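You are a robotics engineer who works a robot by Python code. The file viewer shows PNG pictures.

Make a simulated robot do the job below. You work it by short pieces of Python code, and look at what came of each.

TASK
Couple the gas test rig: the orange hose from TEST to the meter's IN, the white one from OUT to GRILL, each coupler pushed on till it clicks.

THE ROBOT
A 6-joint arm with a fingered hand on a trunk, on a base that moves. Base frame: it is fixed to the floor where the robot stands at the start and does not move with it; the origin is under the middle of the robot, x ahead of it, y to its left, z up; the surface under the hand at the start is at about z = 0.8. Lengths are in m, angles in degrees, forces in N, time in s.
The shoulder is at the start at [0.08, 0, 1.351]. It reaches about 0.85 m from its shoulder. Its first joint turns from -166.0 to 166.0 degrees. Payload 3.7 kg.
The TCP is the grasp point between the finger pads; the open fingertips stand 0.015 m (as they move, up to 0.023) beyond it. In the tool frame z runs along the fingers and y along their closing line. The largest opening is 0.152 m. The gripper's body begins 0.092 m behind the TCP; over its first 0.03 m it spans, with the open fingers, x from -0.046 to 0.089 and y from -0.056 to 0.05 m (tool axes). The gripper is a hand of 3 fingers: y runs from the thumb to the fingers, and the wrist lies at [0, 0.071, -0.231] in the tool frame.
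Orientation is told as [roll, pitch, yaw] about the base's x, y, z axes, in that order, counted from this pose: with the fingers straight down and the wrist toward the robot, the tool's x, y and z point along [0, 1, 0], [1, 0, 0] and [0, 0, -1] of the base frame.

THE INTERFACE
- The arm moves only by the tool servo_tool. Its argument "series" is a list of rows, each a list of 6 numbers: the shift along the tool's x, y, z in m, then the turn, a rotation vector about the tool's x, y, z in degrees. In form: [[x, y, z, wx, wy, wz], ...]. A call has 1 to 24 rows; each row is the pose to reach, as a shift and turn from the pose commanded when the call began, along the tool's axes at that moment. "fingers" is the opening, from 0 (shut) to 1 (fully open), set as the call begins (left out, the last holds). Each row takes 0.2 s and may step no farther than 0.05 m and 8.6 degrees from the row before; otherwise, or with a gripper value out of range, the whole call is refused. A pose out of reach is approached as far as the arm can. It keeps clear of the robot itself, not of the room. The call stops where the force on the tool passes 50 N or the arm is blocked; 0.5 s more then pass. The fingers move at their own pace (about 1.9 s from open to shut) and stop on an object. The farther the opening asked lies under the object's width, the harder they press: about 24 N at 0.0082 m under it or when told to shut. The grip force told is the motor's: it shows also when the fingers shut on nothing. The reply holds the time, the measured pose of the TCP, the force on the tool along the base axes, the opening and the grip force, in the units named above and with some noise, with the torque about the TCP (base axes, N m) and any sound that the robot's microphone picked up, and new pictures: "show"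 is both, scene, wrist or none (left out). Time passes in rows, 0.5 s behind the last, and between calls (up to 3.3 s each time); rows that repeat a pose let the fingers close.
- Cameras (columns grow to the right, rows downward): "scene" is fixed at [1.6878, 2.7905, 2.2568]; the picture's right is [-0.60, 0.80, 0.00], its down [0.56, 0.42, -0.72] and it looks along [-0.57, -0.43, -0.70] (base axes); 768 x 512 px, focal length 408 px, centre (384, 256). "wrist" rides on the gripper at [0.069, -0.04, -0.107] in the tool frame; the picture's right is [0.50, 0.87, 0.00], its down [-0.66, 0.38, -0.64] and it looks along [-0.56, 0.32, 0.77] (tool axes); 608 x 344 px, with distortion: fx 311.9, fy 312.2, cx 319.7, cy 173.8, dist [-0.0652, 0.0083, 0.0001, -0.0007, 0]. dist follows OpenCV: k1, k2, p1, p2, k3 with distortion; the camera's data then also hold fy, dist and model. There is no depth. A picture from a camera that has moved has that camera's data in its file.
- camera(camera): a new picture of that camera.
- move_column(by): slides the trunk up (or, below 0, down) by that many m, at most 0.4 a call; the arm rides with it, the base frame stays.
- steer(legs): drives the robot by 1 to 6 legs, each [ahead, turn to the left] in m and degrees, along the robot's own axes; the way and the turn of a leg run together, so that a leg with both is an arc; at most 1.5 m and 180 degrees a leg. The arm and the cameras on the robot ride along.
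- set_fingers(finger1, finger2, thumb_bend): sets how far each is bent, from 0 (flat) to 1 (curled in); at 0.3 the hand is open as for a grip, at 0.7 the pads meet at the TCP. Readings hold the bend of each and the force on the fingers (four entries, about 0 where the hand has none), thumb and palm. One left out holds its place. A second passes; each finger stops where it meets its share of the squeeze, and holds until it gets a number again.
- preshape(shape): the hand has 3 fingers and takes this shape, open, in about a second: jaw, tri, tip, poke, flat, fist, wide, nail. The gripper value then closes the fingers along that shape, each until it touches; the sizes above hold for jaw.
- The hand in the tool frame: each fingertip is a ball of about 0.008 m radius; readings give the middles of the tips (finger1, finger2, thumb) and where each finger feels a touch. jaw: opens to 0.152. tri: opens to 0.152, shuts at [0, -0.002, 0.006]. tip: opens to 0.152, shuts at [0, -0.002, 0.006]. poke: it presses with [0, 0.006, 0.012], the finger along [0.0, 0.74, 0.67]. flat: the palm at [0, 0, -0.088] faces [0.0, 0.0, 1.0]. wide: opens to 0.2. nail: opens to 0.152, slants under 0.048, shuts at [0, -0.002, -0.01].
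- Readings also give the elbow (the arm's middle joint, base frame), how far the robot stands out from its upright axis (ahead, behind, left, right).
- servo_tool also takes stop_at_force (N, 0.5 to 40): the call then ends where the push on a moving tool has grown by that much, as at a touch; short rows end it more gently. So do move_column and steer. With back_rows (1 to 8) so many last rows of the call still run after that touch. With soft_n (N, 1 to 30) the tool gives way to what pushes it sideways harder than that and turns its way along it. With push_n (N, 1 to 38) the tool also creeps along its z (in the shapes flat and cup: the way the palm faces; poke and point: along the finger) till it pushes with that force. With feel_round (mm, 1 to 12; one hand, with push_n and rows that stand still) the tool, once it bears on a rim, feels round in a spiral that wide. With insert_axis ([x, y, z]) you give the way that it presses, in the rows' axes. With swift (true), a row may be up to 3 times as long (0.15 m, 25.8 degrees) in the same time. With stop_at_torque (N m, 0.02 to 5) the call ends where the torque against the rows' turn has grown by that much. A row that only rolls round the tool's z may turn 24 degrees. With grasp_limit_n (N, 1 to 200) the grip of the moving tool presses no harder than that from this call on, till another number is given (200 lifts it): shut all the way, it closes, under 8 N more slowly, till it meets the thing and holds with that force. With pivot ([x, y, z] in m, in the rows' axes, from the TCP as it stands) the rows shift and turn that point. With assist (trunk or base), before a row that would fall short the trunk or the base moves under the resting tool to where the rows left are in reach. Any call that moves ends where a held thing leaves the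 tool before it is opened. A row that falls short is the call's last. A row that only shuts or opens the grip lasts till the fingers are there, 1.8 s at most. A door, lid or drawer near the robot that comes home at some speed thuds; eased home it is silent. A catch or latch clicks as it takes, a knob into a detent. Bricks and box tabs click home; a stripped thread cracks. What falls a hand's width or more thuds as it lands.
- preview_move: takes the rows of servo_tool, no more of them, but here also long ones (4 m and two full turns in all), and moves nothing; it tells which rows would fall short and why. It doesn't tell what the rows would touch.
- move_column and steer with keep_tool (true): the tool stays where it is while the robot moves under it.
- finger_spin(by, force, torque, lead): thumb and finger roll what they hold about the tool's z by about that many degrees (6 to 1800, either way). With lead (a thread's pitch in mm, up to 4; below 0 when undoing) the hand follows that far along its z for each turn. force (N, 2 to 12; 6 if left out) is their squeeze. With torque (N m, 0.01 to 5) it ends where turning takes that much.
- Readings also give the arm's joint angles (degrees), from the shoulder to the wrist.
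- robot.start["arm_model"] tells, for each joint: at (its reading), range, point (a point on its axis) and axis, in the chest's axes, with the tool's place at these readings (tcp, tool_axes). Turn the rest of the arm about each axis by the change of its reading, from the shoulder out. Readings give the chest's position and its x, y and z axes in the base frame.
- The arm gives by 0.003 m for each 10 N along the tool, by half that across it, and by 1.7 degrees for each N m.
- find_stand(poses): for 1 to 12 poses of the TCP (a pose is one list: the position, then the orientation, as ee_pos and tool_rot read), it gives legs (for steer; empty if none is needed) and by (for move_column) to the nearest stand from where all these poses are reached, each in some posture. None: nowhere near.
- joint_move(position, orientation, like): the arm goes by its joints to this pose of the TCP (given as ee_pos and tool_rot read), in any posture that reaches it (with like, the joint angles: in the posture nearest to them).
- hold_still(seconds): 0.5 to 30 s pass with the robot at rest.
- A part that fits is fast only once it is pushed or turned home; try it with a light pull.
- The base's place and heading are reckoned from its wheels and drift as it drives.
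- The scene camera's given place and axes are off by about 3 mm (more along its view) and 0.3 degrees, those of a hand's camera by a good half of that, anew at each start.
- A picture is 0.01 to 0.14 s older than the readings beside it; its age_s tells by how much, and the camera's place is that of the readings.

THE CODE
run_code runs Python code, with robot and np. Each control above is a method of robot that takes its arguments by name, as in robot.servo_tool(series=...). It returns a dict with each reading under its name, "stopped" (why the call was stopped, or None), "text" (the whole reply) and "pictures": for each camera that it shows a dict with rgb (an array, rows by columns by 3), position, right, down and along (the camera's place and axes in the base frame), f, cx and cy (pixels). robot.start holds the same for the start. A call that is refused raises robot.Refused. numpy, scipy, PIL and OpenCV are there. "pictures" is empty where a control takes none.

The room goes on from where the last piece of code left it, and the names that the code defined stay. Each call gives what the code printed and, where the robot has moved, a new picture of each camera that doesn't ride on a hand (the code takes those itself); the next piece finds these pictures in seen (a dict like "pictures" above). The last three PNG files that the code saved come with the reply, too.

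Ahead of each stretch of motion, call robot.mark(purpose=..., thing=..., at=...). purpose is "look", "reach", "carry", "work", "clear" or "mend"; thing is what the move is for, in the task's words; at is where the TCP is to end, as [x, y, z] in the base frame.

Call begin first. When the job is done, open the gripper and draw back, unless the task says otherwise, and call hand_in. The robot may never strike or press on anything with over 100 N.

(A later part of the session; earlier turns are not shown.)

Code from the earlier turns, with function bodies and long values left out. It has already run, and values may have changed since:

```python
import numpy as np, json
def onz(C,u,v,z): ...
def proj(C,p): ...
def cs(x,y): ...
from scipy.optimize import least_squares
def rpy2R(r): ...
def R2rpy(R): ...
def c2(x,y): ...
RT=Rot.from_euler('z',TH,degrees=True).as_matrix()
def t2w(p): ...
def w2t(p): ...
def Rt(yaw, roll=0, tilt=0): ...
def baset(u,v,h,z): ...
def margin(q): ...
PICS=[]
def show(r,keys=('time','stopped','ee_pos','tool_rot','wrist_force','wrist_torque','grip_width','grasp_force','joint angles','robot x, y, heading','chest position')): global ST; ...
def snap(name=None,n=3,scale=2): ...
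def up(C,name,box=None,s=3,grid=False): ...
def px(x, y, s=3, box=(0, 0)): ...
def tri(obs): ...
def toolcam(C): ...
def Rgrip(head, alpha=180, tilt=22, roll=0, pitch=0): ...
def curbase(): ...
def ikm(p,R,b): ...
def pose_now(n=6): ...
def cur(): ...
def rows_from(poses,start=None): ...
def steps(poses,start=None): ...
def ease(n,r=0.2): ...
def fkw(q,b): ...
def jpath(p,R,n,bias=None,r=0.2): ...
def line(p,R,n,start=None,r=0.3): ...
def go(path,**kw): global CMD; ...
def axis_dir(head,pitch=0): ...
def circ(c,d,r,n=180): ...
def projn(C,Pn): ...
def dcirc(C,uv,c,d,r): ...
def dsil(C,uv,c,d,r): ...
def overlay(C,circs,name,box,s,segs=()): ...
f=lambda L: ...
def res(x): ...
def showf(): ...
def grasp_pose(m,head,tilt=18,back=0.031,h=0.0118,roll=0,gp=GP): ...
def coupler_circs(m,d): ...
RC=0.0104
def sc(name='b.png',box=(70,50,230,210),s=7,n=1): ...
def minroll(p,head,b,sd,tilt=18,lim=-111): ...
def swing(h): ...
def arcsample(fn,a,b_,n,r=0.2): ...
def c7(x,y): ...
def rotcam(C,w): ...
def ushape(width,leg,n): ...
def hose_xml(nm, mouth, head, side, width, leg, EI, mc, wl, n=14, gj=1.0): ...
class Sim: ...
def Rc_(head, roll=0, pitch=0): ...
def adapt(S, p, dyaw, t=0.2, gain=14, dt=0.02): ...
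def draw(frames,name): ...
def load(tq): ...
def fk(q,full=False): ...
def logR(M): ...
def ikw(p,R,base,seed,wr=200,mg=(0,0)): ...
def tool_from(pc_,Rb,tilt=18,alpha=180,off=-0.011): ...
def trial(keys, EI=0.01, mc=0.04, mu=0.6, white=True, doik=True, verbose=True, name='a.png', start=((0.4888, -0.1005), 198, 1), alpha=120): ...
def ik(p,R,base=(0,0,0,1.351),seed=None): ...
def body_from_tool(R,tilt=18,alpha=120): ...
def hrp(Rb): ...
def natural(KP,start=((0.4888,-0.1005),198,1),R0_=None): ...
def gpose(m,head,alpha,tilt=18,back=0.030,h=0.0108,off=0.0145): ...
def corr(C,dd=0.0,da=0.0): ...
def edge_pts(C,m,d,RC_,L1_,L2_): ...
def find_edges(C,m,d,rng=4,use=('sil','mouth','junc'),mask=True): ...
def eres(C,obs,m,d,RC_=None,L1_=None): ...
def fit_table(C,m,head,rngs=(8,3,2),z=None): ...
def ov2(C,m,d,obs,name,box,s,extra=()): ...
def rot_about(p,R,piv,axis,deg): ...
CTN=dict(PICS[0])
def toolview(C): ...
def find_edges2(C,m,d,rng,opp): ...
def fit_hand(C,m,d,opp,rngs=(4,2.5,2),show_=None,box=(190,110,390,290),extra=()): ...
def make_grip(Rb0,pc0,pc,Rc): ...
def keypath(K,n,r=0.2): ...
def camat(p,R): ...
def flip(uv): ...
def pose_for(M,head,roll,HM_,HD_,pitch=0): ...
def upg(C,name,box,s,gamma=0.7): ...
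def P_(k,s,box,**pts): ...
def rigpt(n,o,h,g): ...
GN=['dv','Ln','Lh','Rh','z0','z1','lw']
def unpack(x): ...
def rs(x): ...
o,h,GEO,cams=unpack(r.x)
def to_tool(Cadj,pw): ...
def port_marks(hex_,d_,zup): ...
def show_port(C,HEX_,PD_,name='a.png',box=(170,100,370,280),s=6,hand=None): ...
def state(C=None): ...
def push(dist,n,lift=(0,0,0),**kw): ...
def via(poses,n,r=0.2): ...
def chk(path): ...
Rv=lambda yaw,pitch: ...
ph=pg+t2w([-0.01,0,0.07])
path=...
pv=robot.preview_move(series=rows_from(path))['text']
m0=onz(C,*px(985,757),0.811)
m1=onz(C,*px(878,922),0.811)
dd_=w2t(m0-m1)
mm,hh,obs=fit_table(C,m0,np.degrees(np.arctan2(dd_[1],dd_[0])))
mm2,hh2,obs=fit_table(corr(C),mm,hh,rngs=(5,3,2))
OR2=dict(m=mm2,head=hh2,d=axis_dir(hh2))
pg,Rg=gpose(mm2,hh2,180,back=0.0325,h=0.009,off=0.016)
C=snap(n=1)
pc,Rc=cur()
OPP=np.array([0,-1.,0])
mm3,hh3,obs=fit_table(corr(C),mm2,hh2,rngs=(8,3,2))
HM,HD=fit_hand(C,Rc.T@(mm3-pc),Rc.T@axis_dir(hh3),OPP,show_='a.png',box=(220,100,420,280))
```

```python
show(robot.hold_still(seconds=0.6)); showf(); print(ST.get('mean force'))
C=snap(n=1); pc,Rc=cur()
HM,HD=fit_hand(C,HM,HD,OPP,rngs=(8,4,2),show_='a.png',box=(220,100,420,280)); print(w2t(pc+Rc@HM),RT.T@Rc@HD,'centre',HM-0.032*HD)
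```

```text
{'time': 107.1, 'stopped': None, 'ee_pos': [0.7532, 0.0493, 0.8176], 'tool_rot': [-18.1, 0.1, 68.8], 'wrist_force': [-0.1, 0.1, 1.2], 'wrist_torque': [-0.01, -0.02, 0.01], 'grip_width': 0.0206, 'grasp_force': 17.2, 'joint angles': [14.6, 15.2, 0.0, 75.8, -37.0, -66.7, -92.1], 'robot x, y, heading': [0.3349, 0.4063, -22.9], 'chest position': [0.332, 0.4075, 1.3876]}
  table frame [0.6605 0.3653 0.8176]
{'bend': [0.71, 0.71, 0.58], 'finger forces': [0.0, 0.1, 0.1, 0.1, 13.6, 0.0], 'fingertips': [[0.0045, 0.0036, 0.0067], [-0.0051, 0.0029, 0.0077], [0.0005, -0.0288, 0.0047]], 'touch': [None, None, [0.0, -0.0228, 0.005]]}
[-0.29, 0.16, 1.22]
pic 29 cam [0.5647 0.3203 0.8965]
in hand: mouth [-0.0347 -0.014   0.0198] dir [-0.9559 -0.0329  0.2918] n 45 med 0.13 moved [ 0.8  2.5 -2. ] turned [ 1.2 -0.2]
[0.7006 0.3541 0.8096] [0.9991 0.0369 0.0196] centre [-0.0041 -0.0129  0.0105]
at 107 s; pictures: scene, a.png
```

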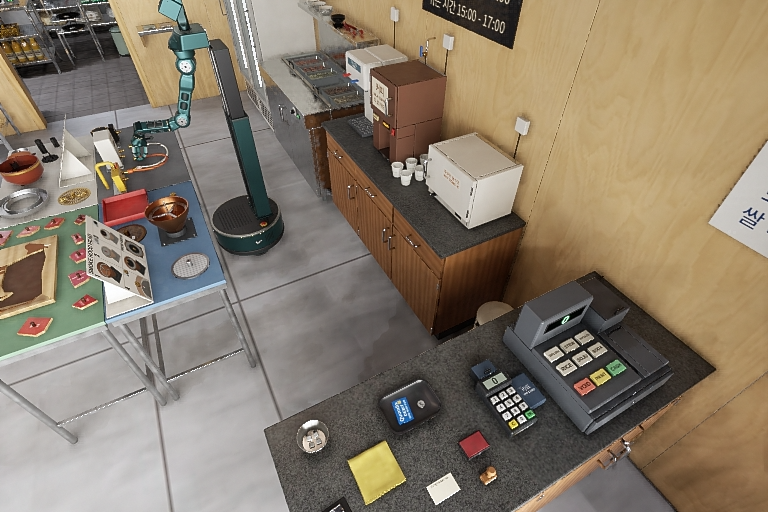

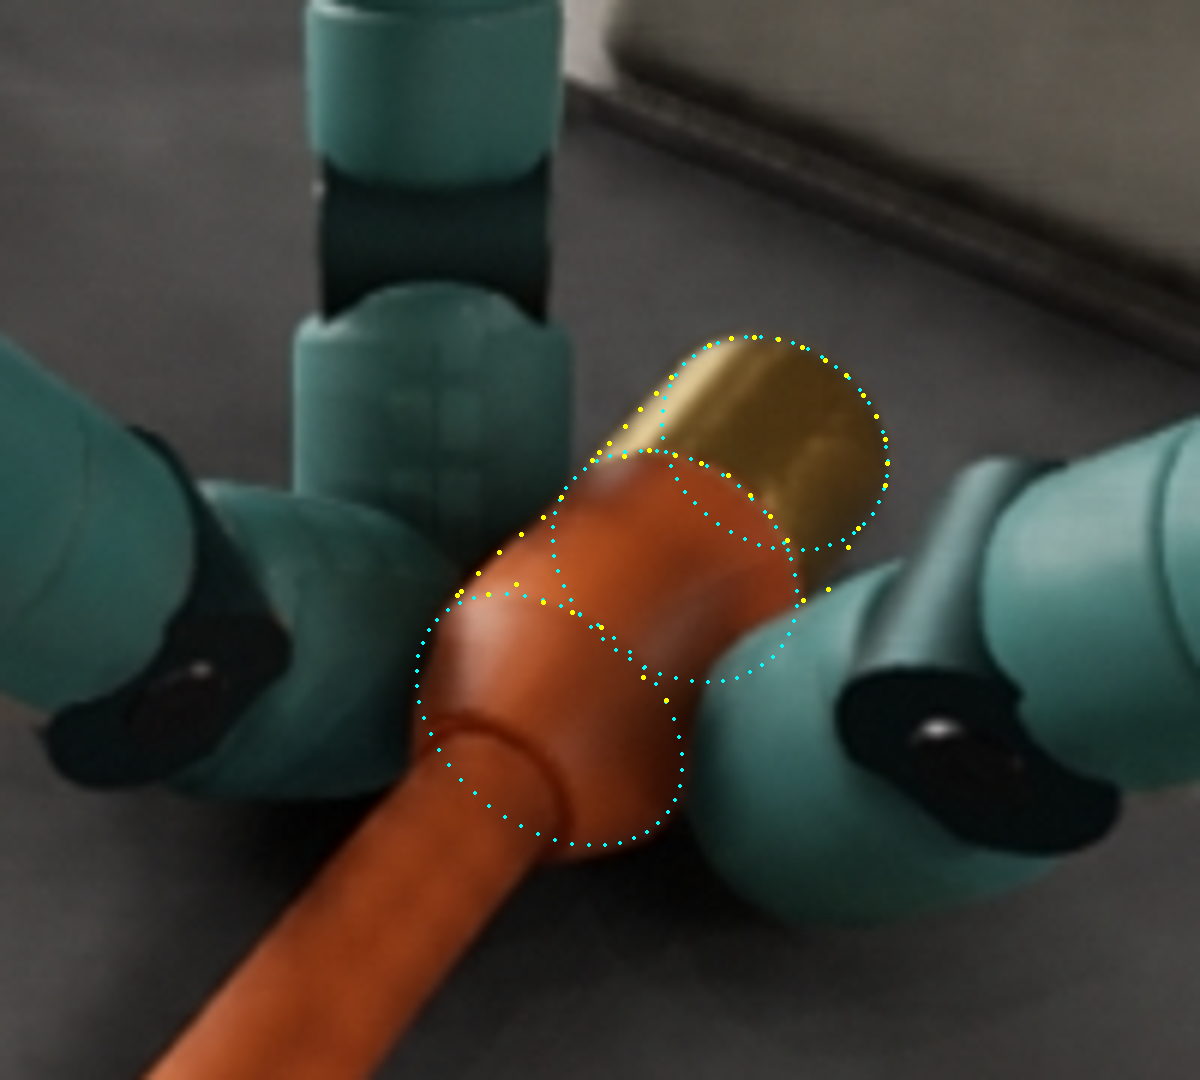

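```python
print('IN tip',w2t(onz(corr(PICS[26]),*px(1367,651),0.8545)))
o27=np.array(px(597,242,3,(150,20))); o28=np.array(px(1075,208))
print('OUT tip',w2t(onz(corr(PICS[27]),*o27,0.8545)),w2t(onz(corr(PICS[28]),*o28,0.8545)))
C=corr(PICS[26]); print('plate',[w2t(onz(C,*px(*a),0.8005)) for a in ((1120,660),(1510,857))])
TIP=onz(C,*px(1367,651),0.8545); PH=-0.3; PD=axis_dir(PH)
rayv=HM-corr(CTN)['position']; rayv/=np.linalg.norm(rayv); HMu=HM-rayv*0.002; HDu=HD.copy()
ROLL=0
pa,Ra=pose_for(t2w([0.699,0.350,0.832]),1.5,0,HMu,HDu,pitch=3); pb,Rb_=pose_for(TIP-0.030*PD+[0,0,0.002],PH,ROLL,HMu,HDu)
robot.mark(purpose='carry',thing='orange coupler to IN',at=pb.tolist())
path=via([cur(),(pa,Ra),(pb,Rb_)],9,r=0.3); chk(path)
for s in (0,0.03): print(ik(*pose_for(TIP+s*PD,PH,ROLL,HMu,HDu),curbase(),ST['joint angles']))
go(path); showf(); C=snap(n=1); HM1,HD1=fit_hand(C,HM,HD,OPP); up(C,'a.png'); upg(C,'b.png',(320,90,420,190),10); sc('c.png')
```

```text
IN tip [0.7357 0.2957 0.8545]
OUT tip [0.7347 0.3743 0.8545] [0.7343 0.3761 0.8545]
plate [array([0.7639, 0.3445, 0.8005]), array([0.7665, 0.2411, 0.8005])]
(np.float64(0.011985598675705584), np.float64(1.0033128103706048)) [(77, -67, 0), (79, -67, 0), (82, -69, 0), (82, -70, 0), (81, -70, 0), (81, -71, 0), (80, -71, 0), (79, -71, 0), (79, -71, 0)]
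(array([ 19.8564,  25.5414,   0.    ,  69.2963, -35.4515, -68.8089,
       -97.6564]), np.float64(1.6033671761101334e-12))
(array([ 18.7738,  31.747 ,   0.    ,  58.5048, -37.0015, -65.7479,
       -93.7722]), np.float64(2.580128057190109e-13))
{'time': 109.2, 'stopped': None, 'ee_pos': [0.7374, -0.004, 0.8644], 'tool_rot': [-17.1, 0.7, 66.4], 'wrist_force': [0.4, 0.0, -1.1], 'wrist_torque': [-0.02, -0.02, -0.03], 'grip_width': 0.0201, 'grasp_force': 24.2, 'joint angles': [20.8, 19.9, 0.0, 78.8, -34.4, -71.4, -100.7], 'robot x, y, heading': [0.3348, 0.4063, -22.9], 'chest position': [0.3322, 0.4076, 1.3877]}
  table frame [0.6689 0.3104 0.8644]
{'bend': [0.71, 0.71, 0.58], 'finger forces': [0.1, 0.1, 0.0, 0.0, 19.8, 0.0], 'fingertips': [[0.0045, 0.0036, 0.0067], [-0.0051, 0.0029, 0.0077], [-0.0002, -0.028, 0.0049]], 'touch': [None, None, [0.0006, -0.0229, 0.0045]]}
pic 30 cam [0.5723 0.2695 0.9463]
in hand: mouth [-0.0379 -0.0139  0.0212] dir [-0.9707 -0.0585  0.2332] n 45 med 0.29 moved [-3.1  0.1  1.3] turned [-1.4  3.5]
at 109 s; pictures: scene, a.png, b.png, c.png
```

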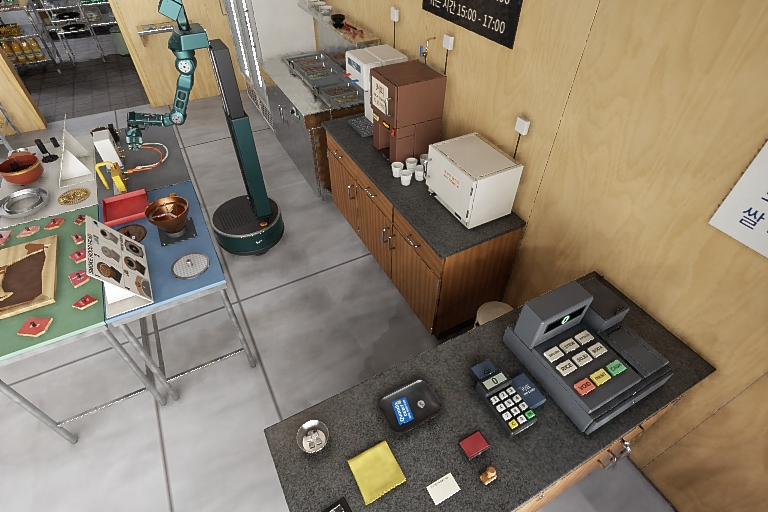

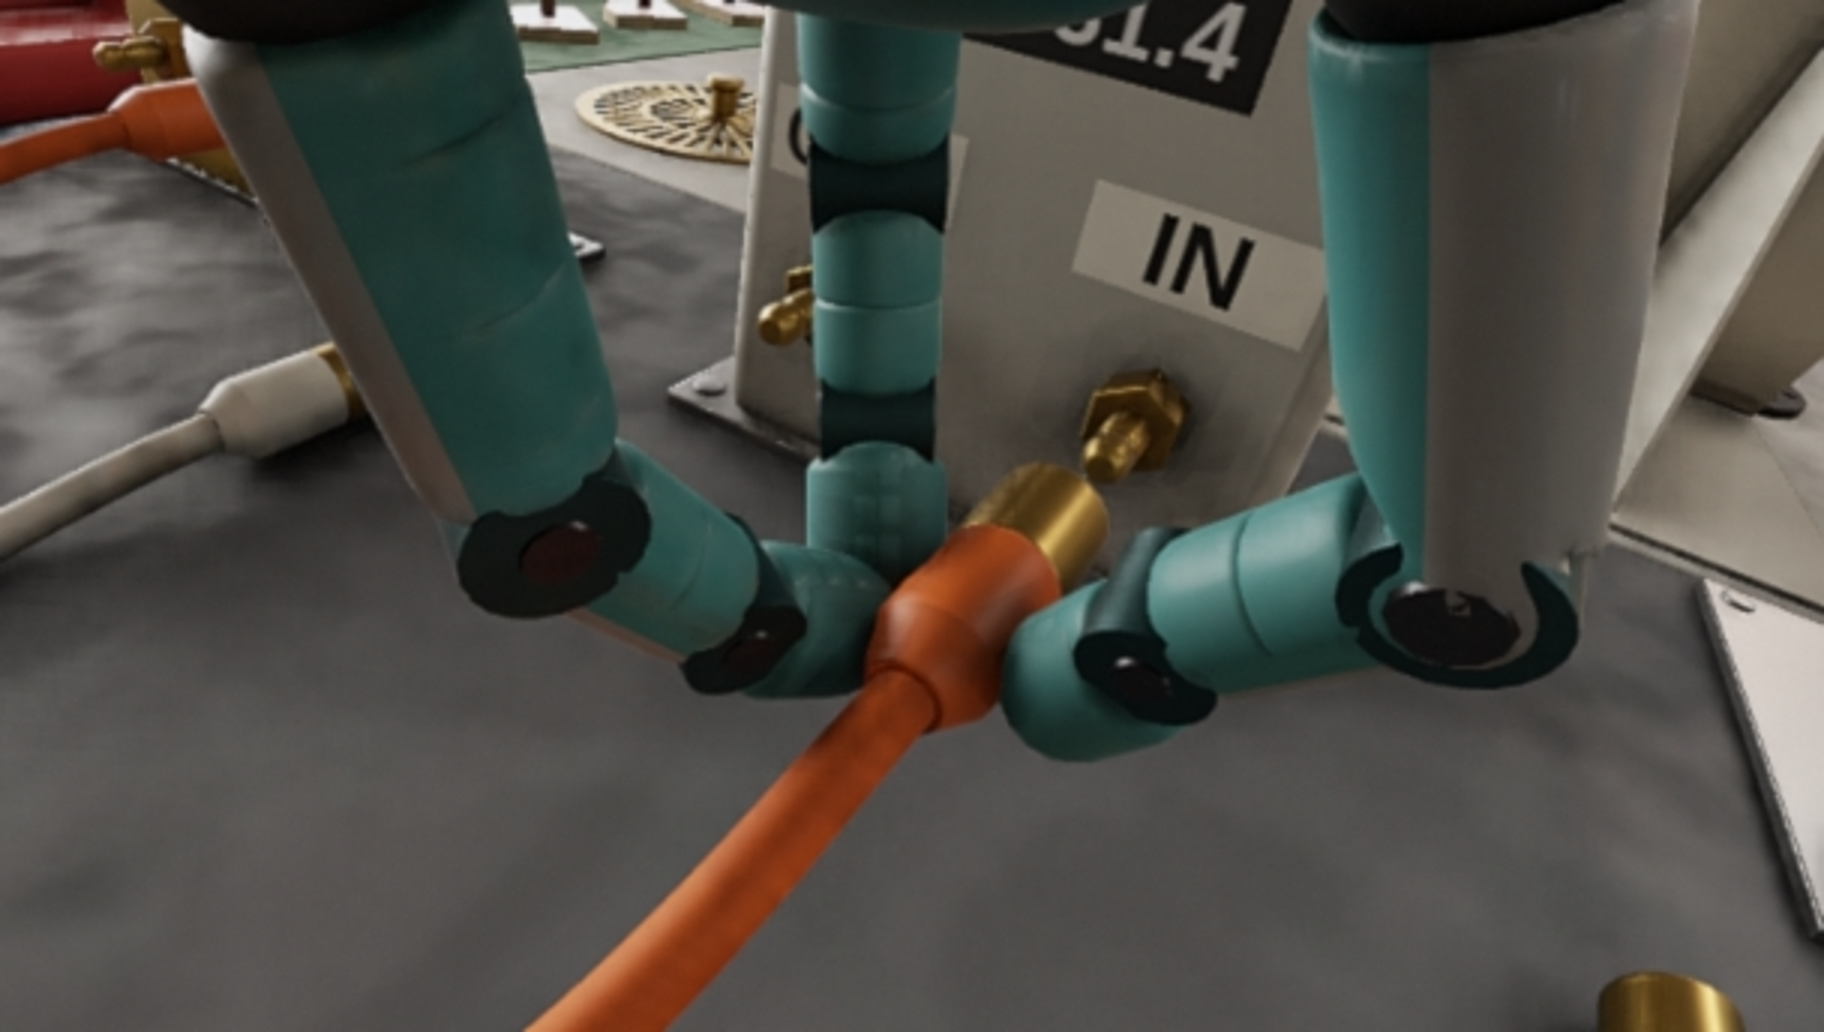

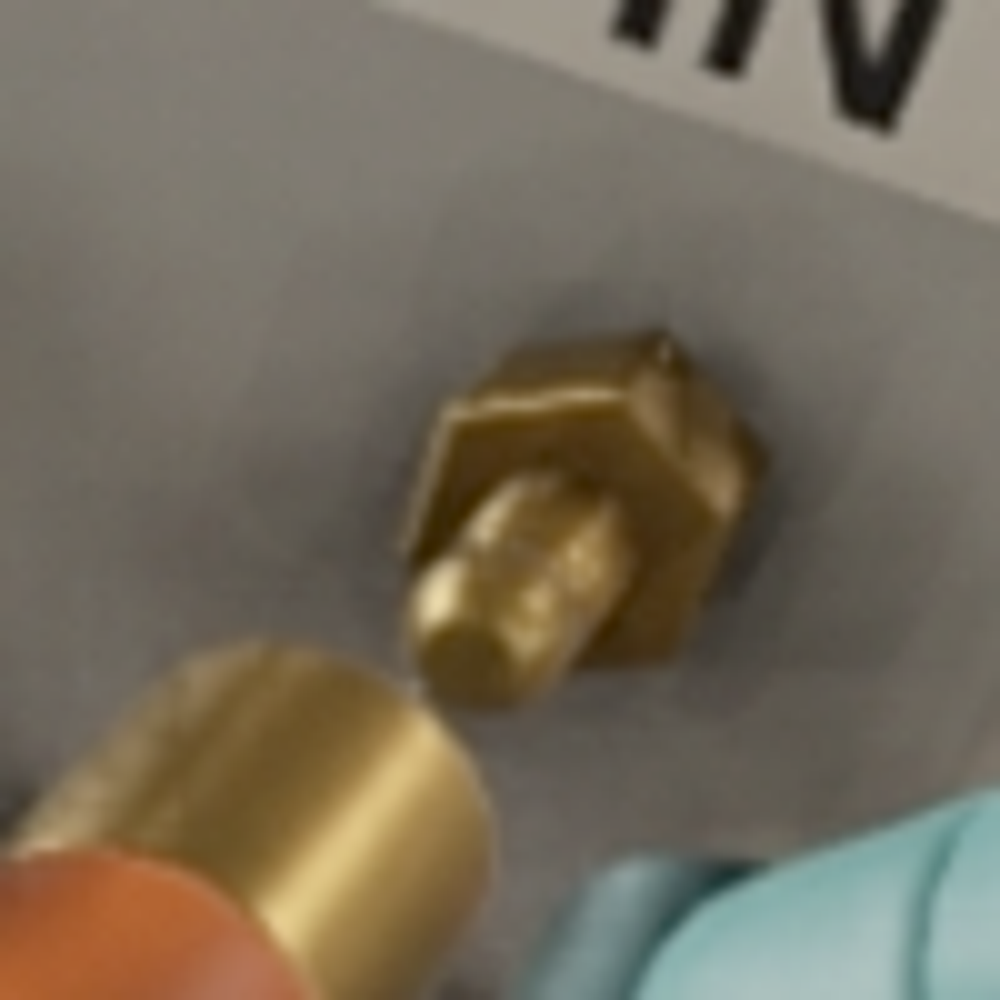

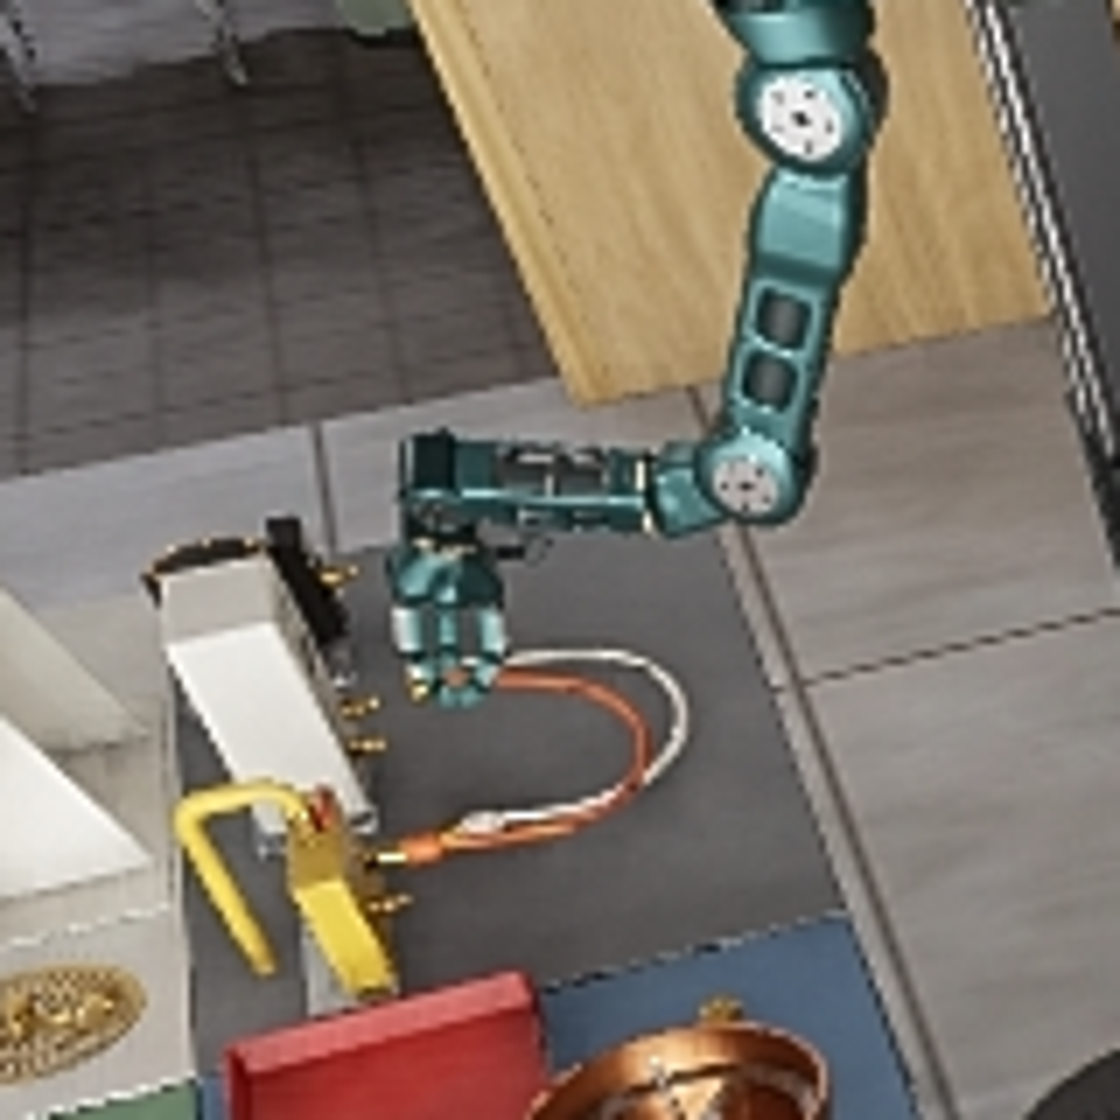

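```python
GEO0=dict(GEO)
def bundle(OBS,KS,o0,h0=0,hsd=1.0,zprior=(0.8545,0.0012)):
    def unpack(x):
        g=dict(zip(GN,x[4:11])); cams={}
        for i,k in enumerate(KS):
            y=x[11+6*i:17+6*i]; D=rotcam(corr(PICS[k]),np.radians(y[3:])); D['position']=D['position']+y[:3]; cams[k]=D
        return x[:3],x[3],g,cams
    g0=np.array([GEO0[n] for n in GN]); gs=np.array([.002,.0005,.0005,.0002,.004,.004,.004])
    def rs(x):
        o,h,g,cams=unpack(x); r=[(proj(cams[k],rigpt(n,o,h,g))-uv)/0.45 for k,n,uv in OBS]
        r+=[x[11+6*i:17+6*i]/[.0009,.0009,.0007,.1,.1,.1] for i in range(len(KS))]; r.append((x[4:11]-g0)/gs); r.append([(h-h0)/hsd,(o[2]-zprior[0])/zprior[1]])
        return np.concatenate(r)
    r=least_squares(rs,np.r_[o0,h0,g0,np.zeros(6*len(KS))],x_scale=np.r_[[.001]*3,1,[.001]*7,[.001,.001,.001,.1,.1,.1]*len(KS)],loss='soft_l1')
    o,h,g,cams=unpack(r.x); cov=np.linalg.inv(r.jac.T@r.jac)
    print('hex front',o,'head',round(h,2),{k:float(round(v,4)) for k,v in g.items()},'sd',np.sqrt(np.diag(cov))[:4],'worst',np.abs(r.fun[:2*len(OBS)]).max().round(1),'med',np.median(np.abs(r.fun[:2*len(OBS)])).round(2)); print((r.x[11:].reshape(-1,6)[:,:3]*1000).round(1).tolist())
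    return o,h,g,cams
OBSM=P_(30,10,(320,90),tip=(467,662),f0=(630,395),f5=(445,415),f4=(405,548),f1=(722,520),f2=(672,660),b0=(662,335),b1=(768,455),b5=(508,350))\
 +P_(30,3,(0,0),lTL=(1100,180),lBL=(1072,270),lBR=(1299,351),Htip=(773,329))\
 +P_(26,3,(0,0),tip=(1367,651),lTR=(1613,467),lBR=(1562,548),HlTL=(1035,255),HlBL=(1016,328),HlBR=(1200,401))\
 +P_(27,3,(150,20),Htip=(597,242),HlBL=(575,62),HlBR=(802,129),HlTR=(840,23))+P_(28,3,(0,0),Htip=(1075,208),HlBR=(1288,94),lBR=(1763,227))
bundle(OBSM,[26,27,28,30],[0.755,0.296,0.8545],zprior=(0.8545,0.02))
o,h,GM,cams=bundle(OBSM,[26,27,28,30],[0.755,0.296,0.8545])
INHEX=t2w(o); OUTHEX=rigpt('Htip',o,h,GM)+GM['Ln']*axis_dir(h); MH=h
pc,Rc=cur(); HEX=pc+Rc@to_tool(cams[30],INHEX); PH=h; PD=axis_dir(PH); TIP=HEX-GEO['Ln']*PD; print(w2t(HEX))
HM1,HD1=fit_hand(PICS[30],HM1,HD1,OPP,rngs=(3,2,2)); show_port(PICS[30],HEX,PD,box=(260,100,430,260),s=7,hand=(HM1,HD1)); print('centre',HM1-0.034*HD1)
```

```text
hex front [0.7564 0.2958 0.8536] head 0.02 {'dv': 0.0799, 'Ln': 0.0193, 'Lh': 0.0116, 'Rh': 0.0106, 'z0': 0.0251, 'z1': 0.0449, 'lw': 0.0249} sd [0.0021 0.0006 0.0009 0.2409] worst 3.2 med 0.3
[[0.1, 0.3, 0.6], [0.6, 0.5, -0.1], [-0.2, -1.0, -0.2], [-0.4, -0.1, -0.2]]
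hex front [0.7559 0.2958 0.8539] head 0.03 {'dv': 0.0797, 'Ln': 0.0193, 'Lh': 0.0115, 'Rh': 0.0106, 'z0': 0.0251, 'z1': 0.0448, 'lw': 0.0248} sd [0.0019 0.0006 0.0008 0.2403] worst 3.2 med 0.3
[[0.1, 0.3, 0.5], [0.6, 0.5, -0.0], [-0.2, -1.1, -0.1], [-0.4, 0.0, -0.1]]
[0.7562 0.2962 0.8544]
in hand: mouth [-0.0379 -0.0139  0.0212] dir [-0.9707 -0.0585  0.2331] n 45 med 0.29 moved [-0.   0.   0.1] turned [0. 0.]
centre [-0.0049 -0.0119  0.0133]
at 109 s; pictures: a.png
```

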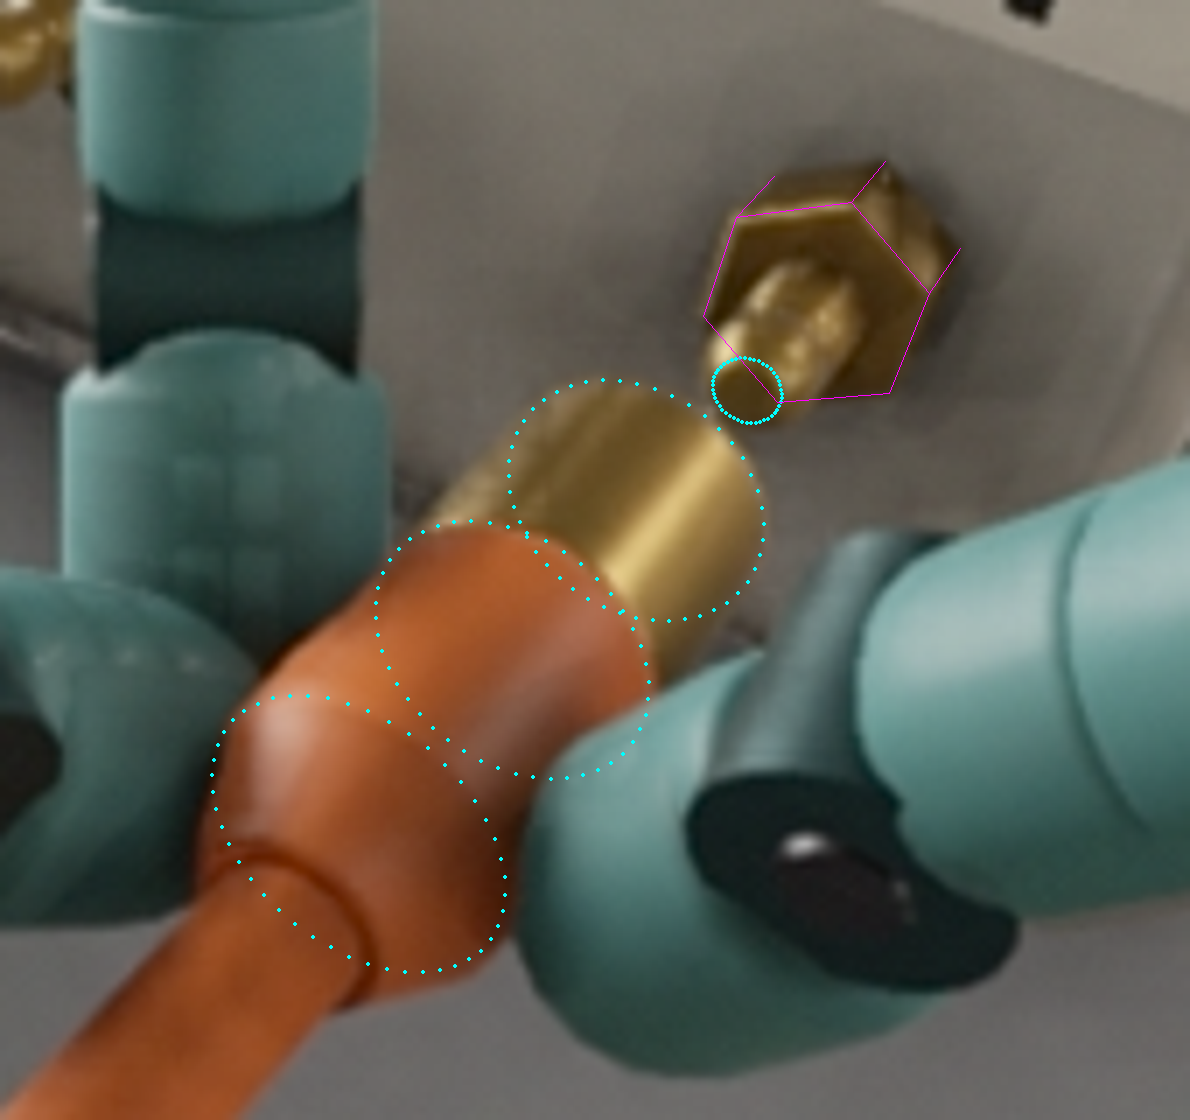

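```python
def fit_hand2(C,m,d,opp,zc=0.0087,rngs=(3,2,2),show_=None,box=(220,100,420,280)):
    D=toolview(C); e1=np.cross(d,[0,0,1.]); e1/=np.linalg.norm(e1); e2=np.cross(d,e1); x=np.r_[m,0,0,RC]
    dv=lambda x:(d+x[3]*e1+x[4]*e2)/np.linalg.norm(d+x[3]*e1+x[4]*e2); ax=np.cross([0,0,1],opp)
    def cen(x): dd=dv(x); return x[:3]-dd*(x[:3]@ax)/(dd@ax)
    for rg in rngs:
        obs=find_edges2(D,x[:3],dv(x),rg,opp)
        r=least_squares(lambda x:np.r_[eres(D,obs,x[:3],dv(x),x[5]),(cen(x)[2]-zc)/0.0001,(x[5]-RC)/0.0003],x,x_scale=[.001,.001,.001,.02,.02,.001],loss='soft_l1',f_scale=0.5); x=r.x
    print('in hand: mouth',x[:3],'dir',dv(x),'centre',cen(x),'r',round(x[5],4),'med',np.median(np.abs(r.fun)).round(2),'turned',np.degrees(x[3:5]).round(1))
    if show_: ov2(D,x[:3],dv(x),obs,show_,box,6)
    return x[:3],dv(x)
fit_hand2(PICS[29],HM,HD,OPP)
HMu,HDu=fit_hand2(PICS[30],HM,HD,OPP,rngs=(5,3,2),show_='b.png')
print('mouth - tip',w2t(pc+Rc@HMu-TIP),RT.T@Rc@HDu)
go(line(*pose_for(TIP-0.008*PD,PH,ROLL,HMu,HDu),5)); C=snap(n=1)
HMu,HDu=fit_hand2(C,HMu,HDu,OPP); show_port(C,HEX,PD,box=(260,100,430,260),s=7,hand=(HMu,HDu)); state(); print(RT.T@cur()[1]@HDu)
```

```text
in hand: mouth [-0.0343 -0.0141  0.0193] dir [-0.9548 -0.0355  0.2953] centre [ 0.     -0.0128  0.0087] r 0.0103 med 0.13 turned [-0.1 -0.2]
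in hand: mouth [-0.0349 -0.0145  0.018 ] dir [-0.965  -0.0504  0.2573] centre [ 0.     -0.0127  0.0087] r 0.0102 med 0.3 turned [-1.   2.1]
mouth - tip [-0.0287  0.0006  0.0032] [ 0.999  -0.0221  0.0385]
{'time': 110.6, 'stopped': None, 'ee_pos': [0.7551, -0.0143, 0.8617], 'tool_rot': [-14.5, 0.6, 67.6], 'wrist_force': [-0.7, -0.3, -0.7], 'wrist_torque': [0.02, -0.02, -0.03], 'grip_width': 0.0201, 'grasp_force': 23.7, 'joint angles': [20.1, 25.5, 0.0, 69.9, -35.0, -70.2, -100.7], 'robot x, y, heading': [0.3349, 0.4063, -22.9], 'chest position': [0.3322, 0.4076, 1.3877]}
  table frame [0.6893 0.3086 0.8617]
pic 31 cam [0.5984 0.2664 0.9474]
in hand: mouth [-0.0348 -0.0145  0.0179] dir [-0.9657 -0.0474  0.2553] centre [ 0.     -0.0128  0.0087] r 0.0103 med 0.3 turned [0.2 0.1]
force (table) [-0.5 -0.6 -0.7] mouth - tip by first grip [-8.5 -0.4 -1.2]
[ 1.      0.0013 -0.0049]
at 111 s; pictures: scene, b.png, a.png
```

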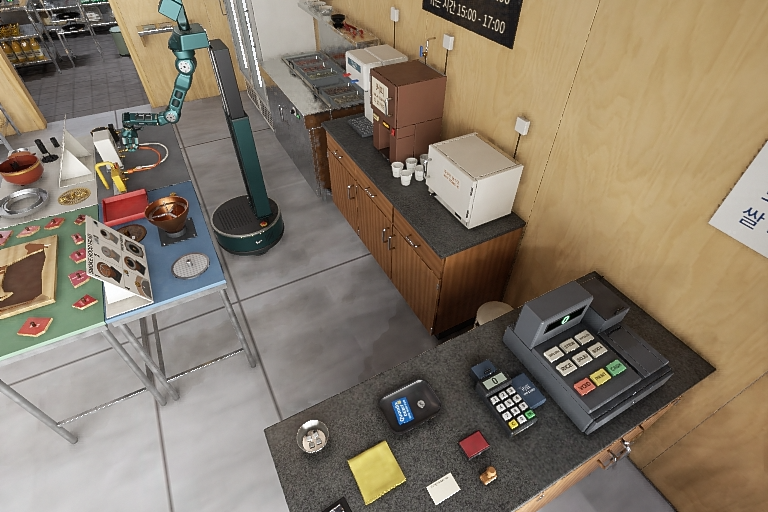

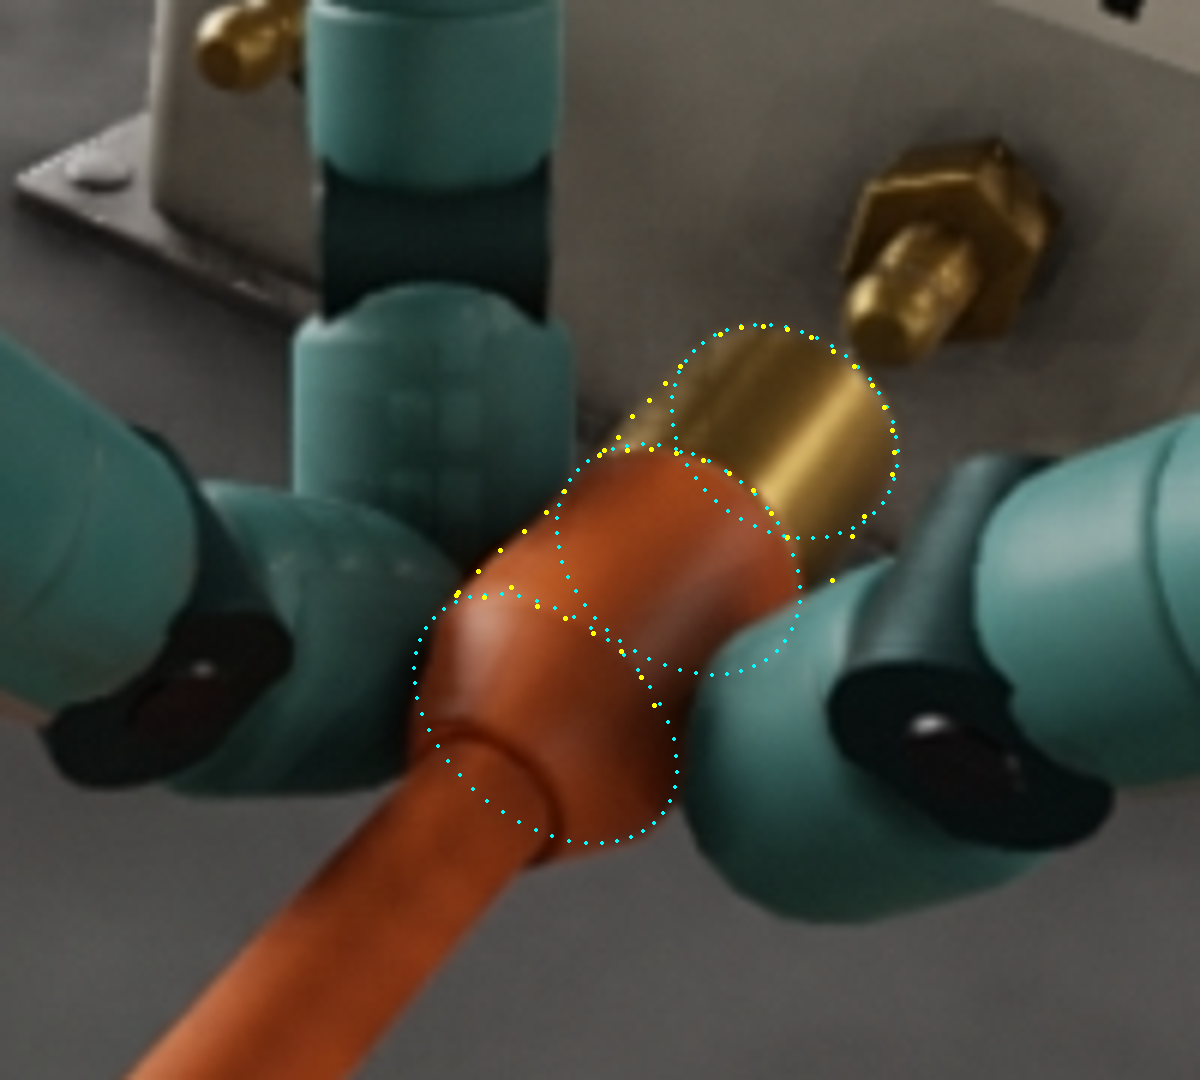

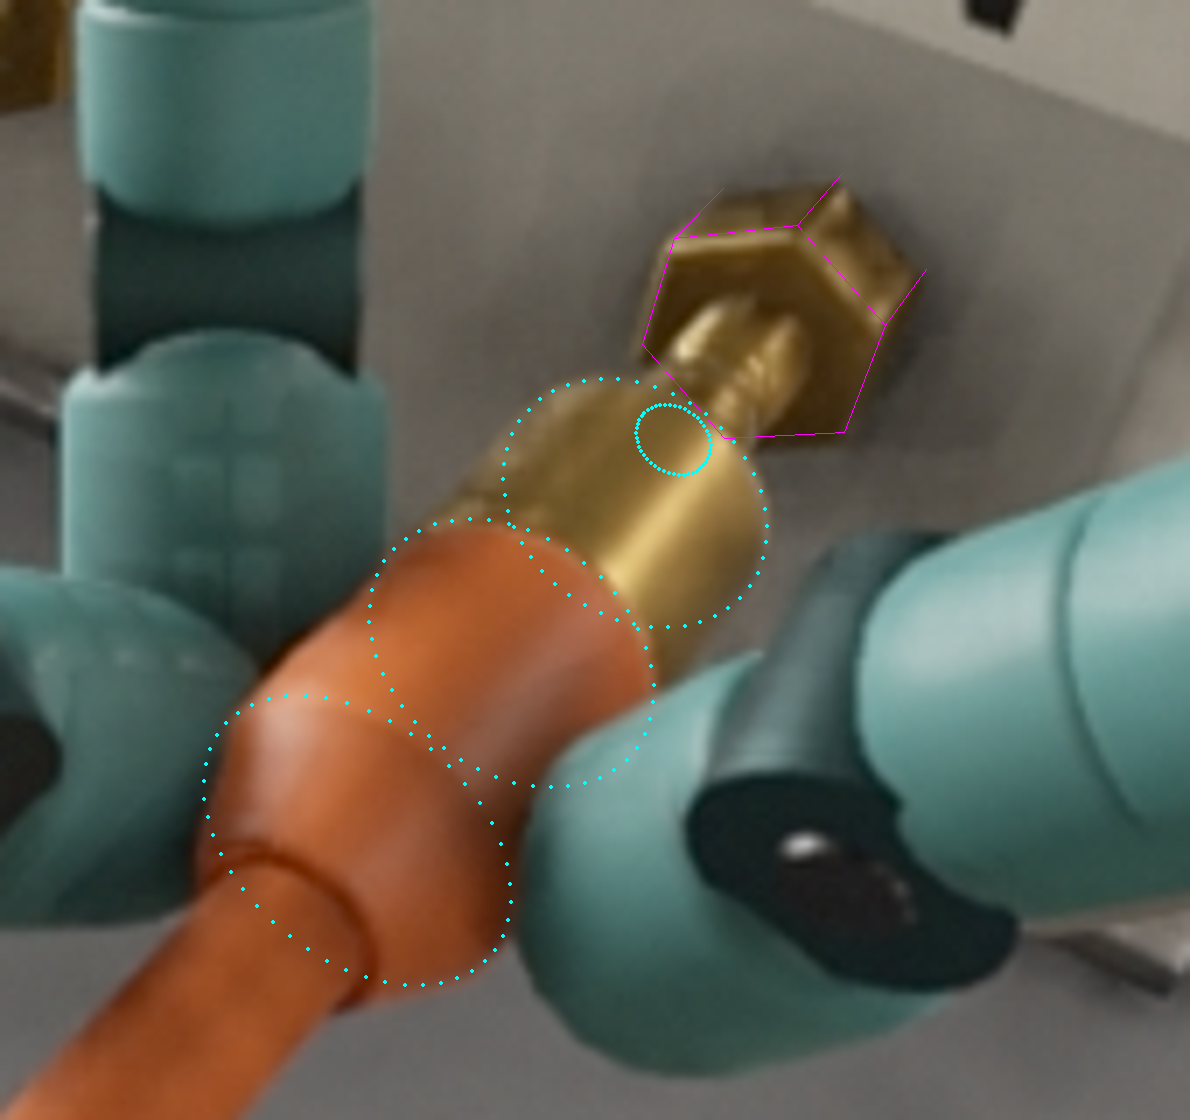

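```python
robot.mark(purpose='work',thing='orange coupler onto IN',at=pose_for(HEX,PH,ROLL,HMu,HDu)[0].tolist())
push(0.018,9,lift=(0,0,0.0004),stop_at_force=5); state()
C=snap(n=1); HM3,HD3=fit_hand2(C,HMu,HDu,OPP); show_port(C,HEX,PD,box=(260,100,430,260),s=6,hand=(HM3,HD3))
```

```text
{'time': 112.9, 'stopped': None, 'ee_pos': [0.7709, -0.0202, 0.862], 'tool_rot': [-14.3, 0.5, 67.5], 'wrist_force': [-4.1, 2.2, -0.3], 'wrist_torque': [-0.02, -0.01, -0.04], 'grip_width': 0.0201, 'grasp_force': 24.1, 'joint angles': [19.4, 28.8, 0.0, 64.3, -35.8, -69.1, -98.8], 'robot x, y, heading': [0.3348, 0.4064, -22.9], 'chest position': [0.3327, 0.4071, 1.387]}
  table frame [0.7061 0.31   0.862 ]
force (table) [-4.6  0.2 -0.3] mouth - tip by first grip [ 8.2  1.  -1. ]
pic 32 cam [0.614  0.2652 0.948 ]
in hand: mouth [-0.0345 -0.0145  0.0179] dir [-0.9653 -0.0436  0.2574] centre [ 0.     -0.013   0.0087] r 0.0103 med 0.16 turned [ 0.2 -0.1]
at 113 s; pictures: scene, a.png
```

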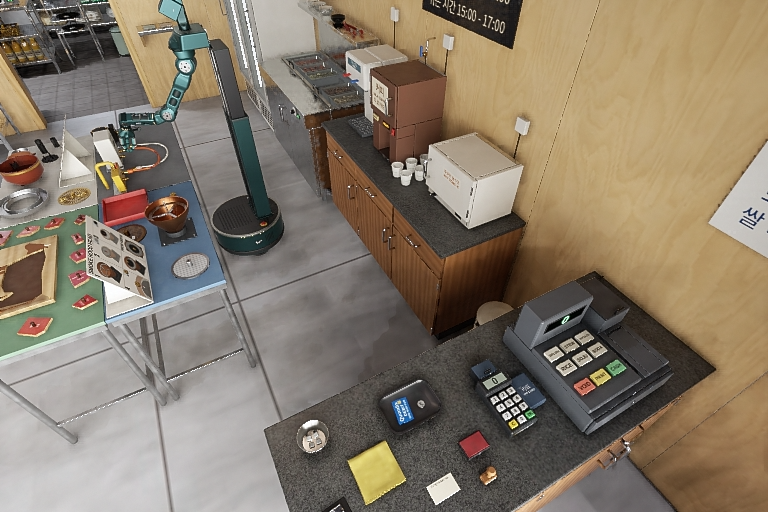

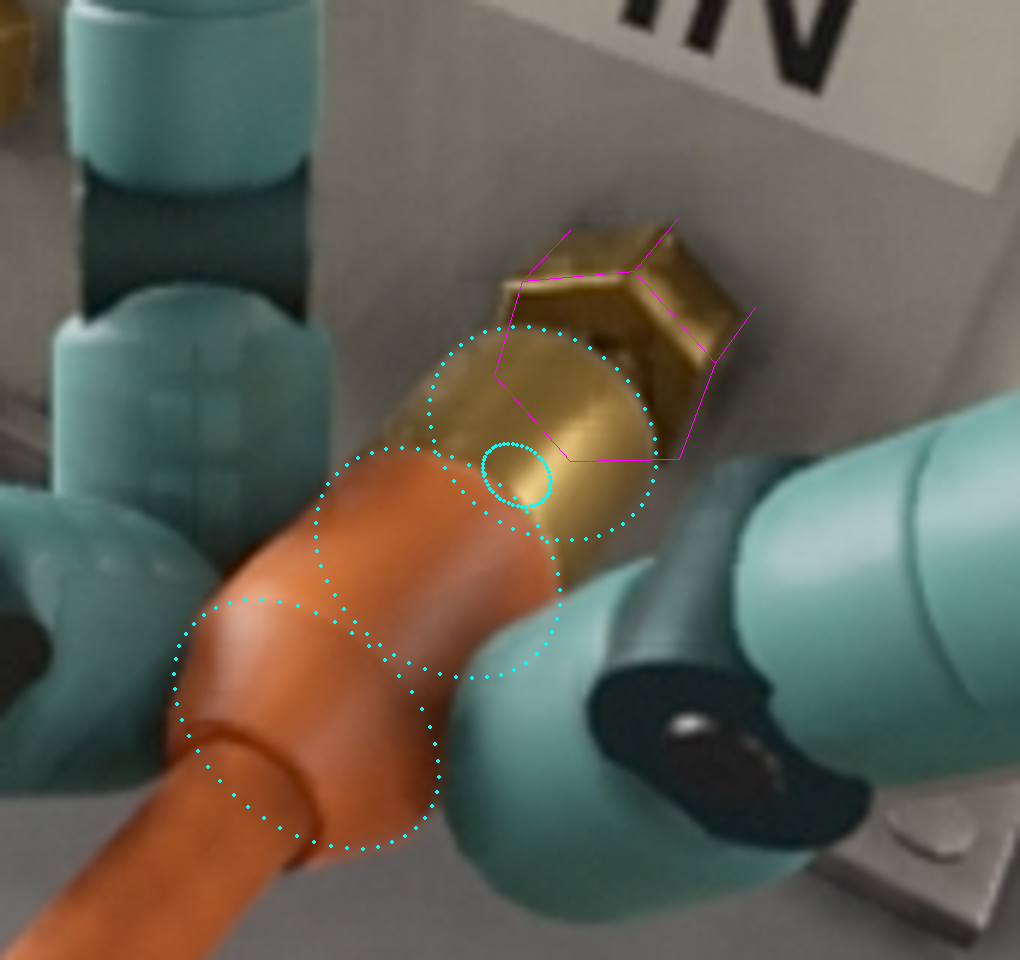

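```python
push(0.021,11,stop_at_force=16); showf(); state()
C=snap(n=1); upg(C,'b.png',(300,120,400,220),10)
```

```text
{'time': 115.6, 'stopped': None, 'ee_pos': [0.7816, -0.026, 0.8609], 'tool_rot': [-13.5, 0.5, 67.2], 'wrist_force': [-15.8, 9.5, 1.4], 'wrist_torque': [0.0, 0.04, -0.23], 'grip_width': 0.0202, 'grasp_force': 23.5, 'joint angles': [18.7, 32.9, 0.0, 56.8, -36.9, -67.5, -96.3], 'robot x, y, heading': [0.3348, 0.4064, -22.9], 'chest position': [0.3288, 0.4102, 1.3871]}
  table frame [0.7183 0.3093 0.8609]
heard snap
{'bend': [0.71, 0.71, 0.58], 'finger forces': [0.1, 0.0, 0.1, 0.0, 21.6, 0.0], 'fingertips': [[0.0059, 0.0033, 0.006], [-0.0056, 0.0034, 0.0057], [-0.0002, -0.028, 0.0049]], 'touch': [None, None, [0.0004, -0.0229, 0.0057]]}
force (table) [-18.3   1.9   1.4] mouth - tip by first grip [20.2  0.1 -2.7]
pic 33 cam [0.6263 0.2672 0.9493]
at 116 s; pictures: scene, b.png
```

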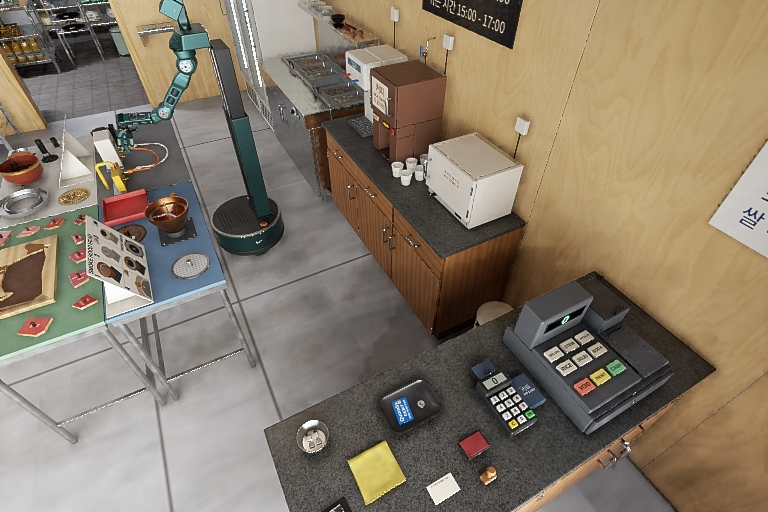

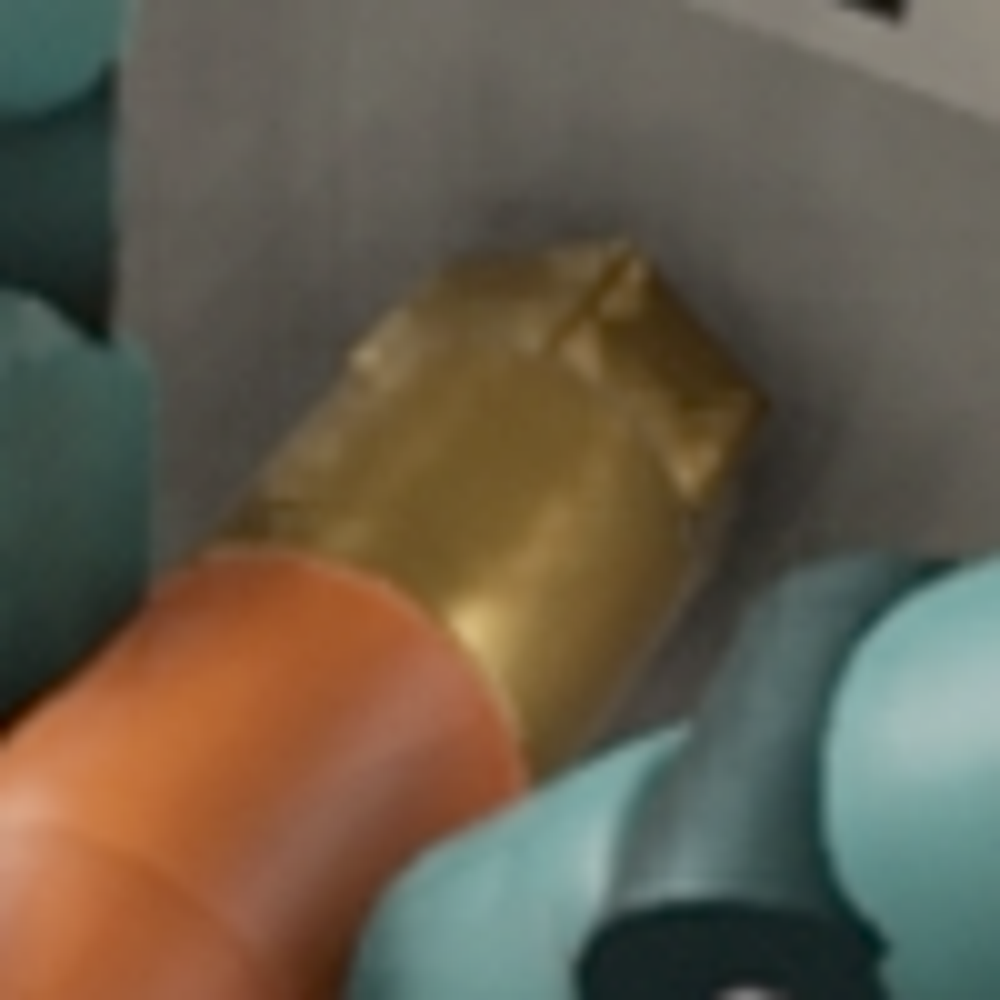

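```python
push(-0.0175,6); state(); C=snap(n=1); upg(C,'b.png',(300,120,400,220),8)
```

```text
{'time': 116.9, 'stopped': None, 'ee_pos': [0.7798, -0.0244, 0.8617], 'tool_rot': [-14.8, 0.5, 67.8], 'wrist_force': [5.1, -2.2, -2.5], 'wrist_torque': [0.01, -0.04, 0.0], 'grip_width': 0.0201, 'grasp_force': 24.3, 'joint angles': [19.2, 30.3, 0.0, 62.0, -35.9, -67.8, -97.9], 'robot x, y, heading': [0.335, 0.4063, -22.9], 'chest position': [0.3335, 0.4067, 1.3872]}
  table frame [0.716  0.3099 0.8617]
force (table) [ 5.6  0.2 -2.5] mouth - tip by first grip [18.2  1.2 -1. ]
pic 34 cam [0.6252 0.266  0.9468]
at 117 s; pictures: scene, b.png
```

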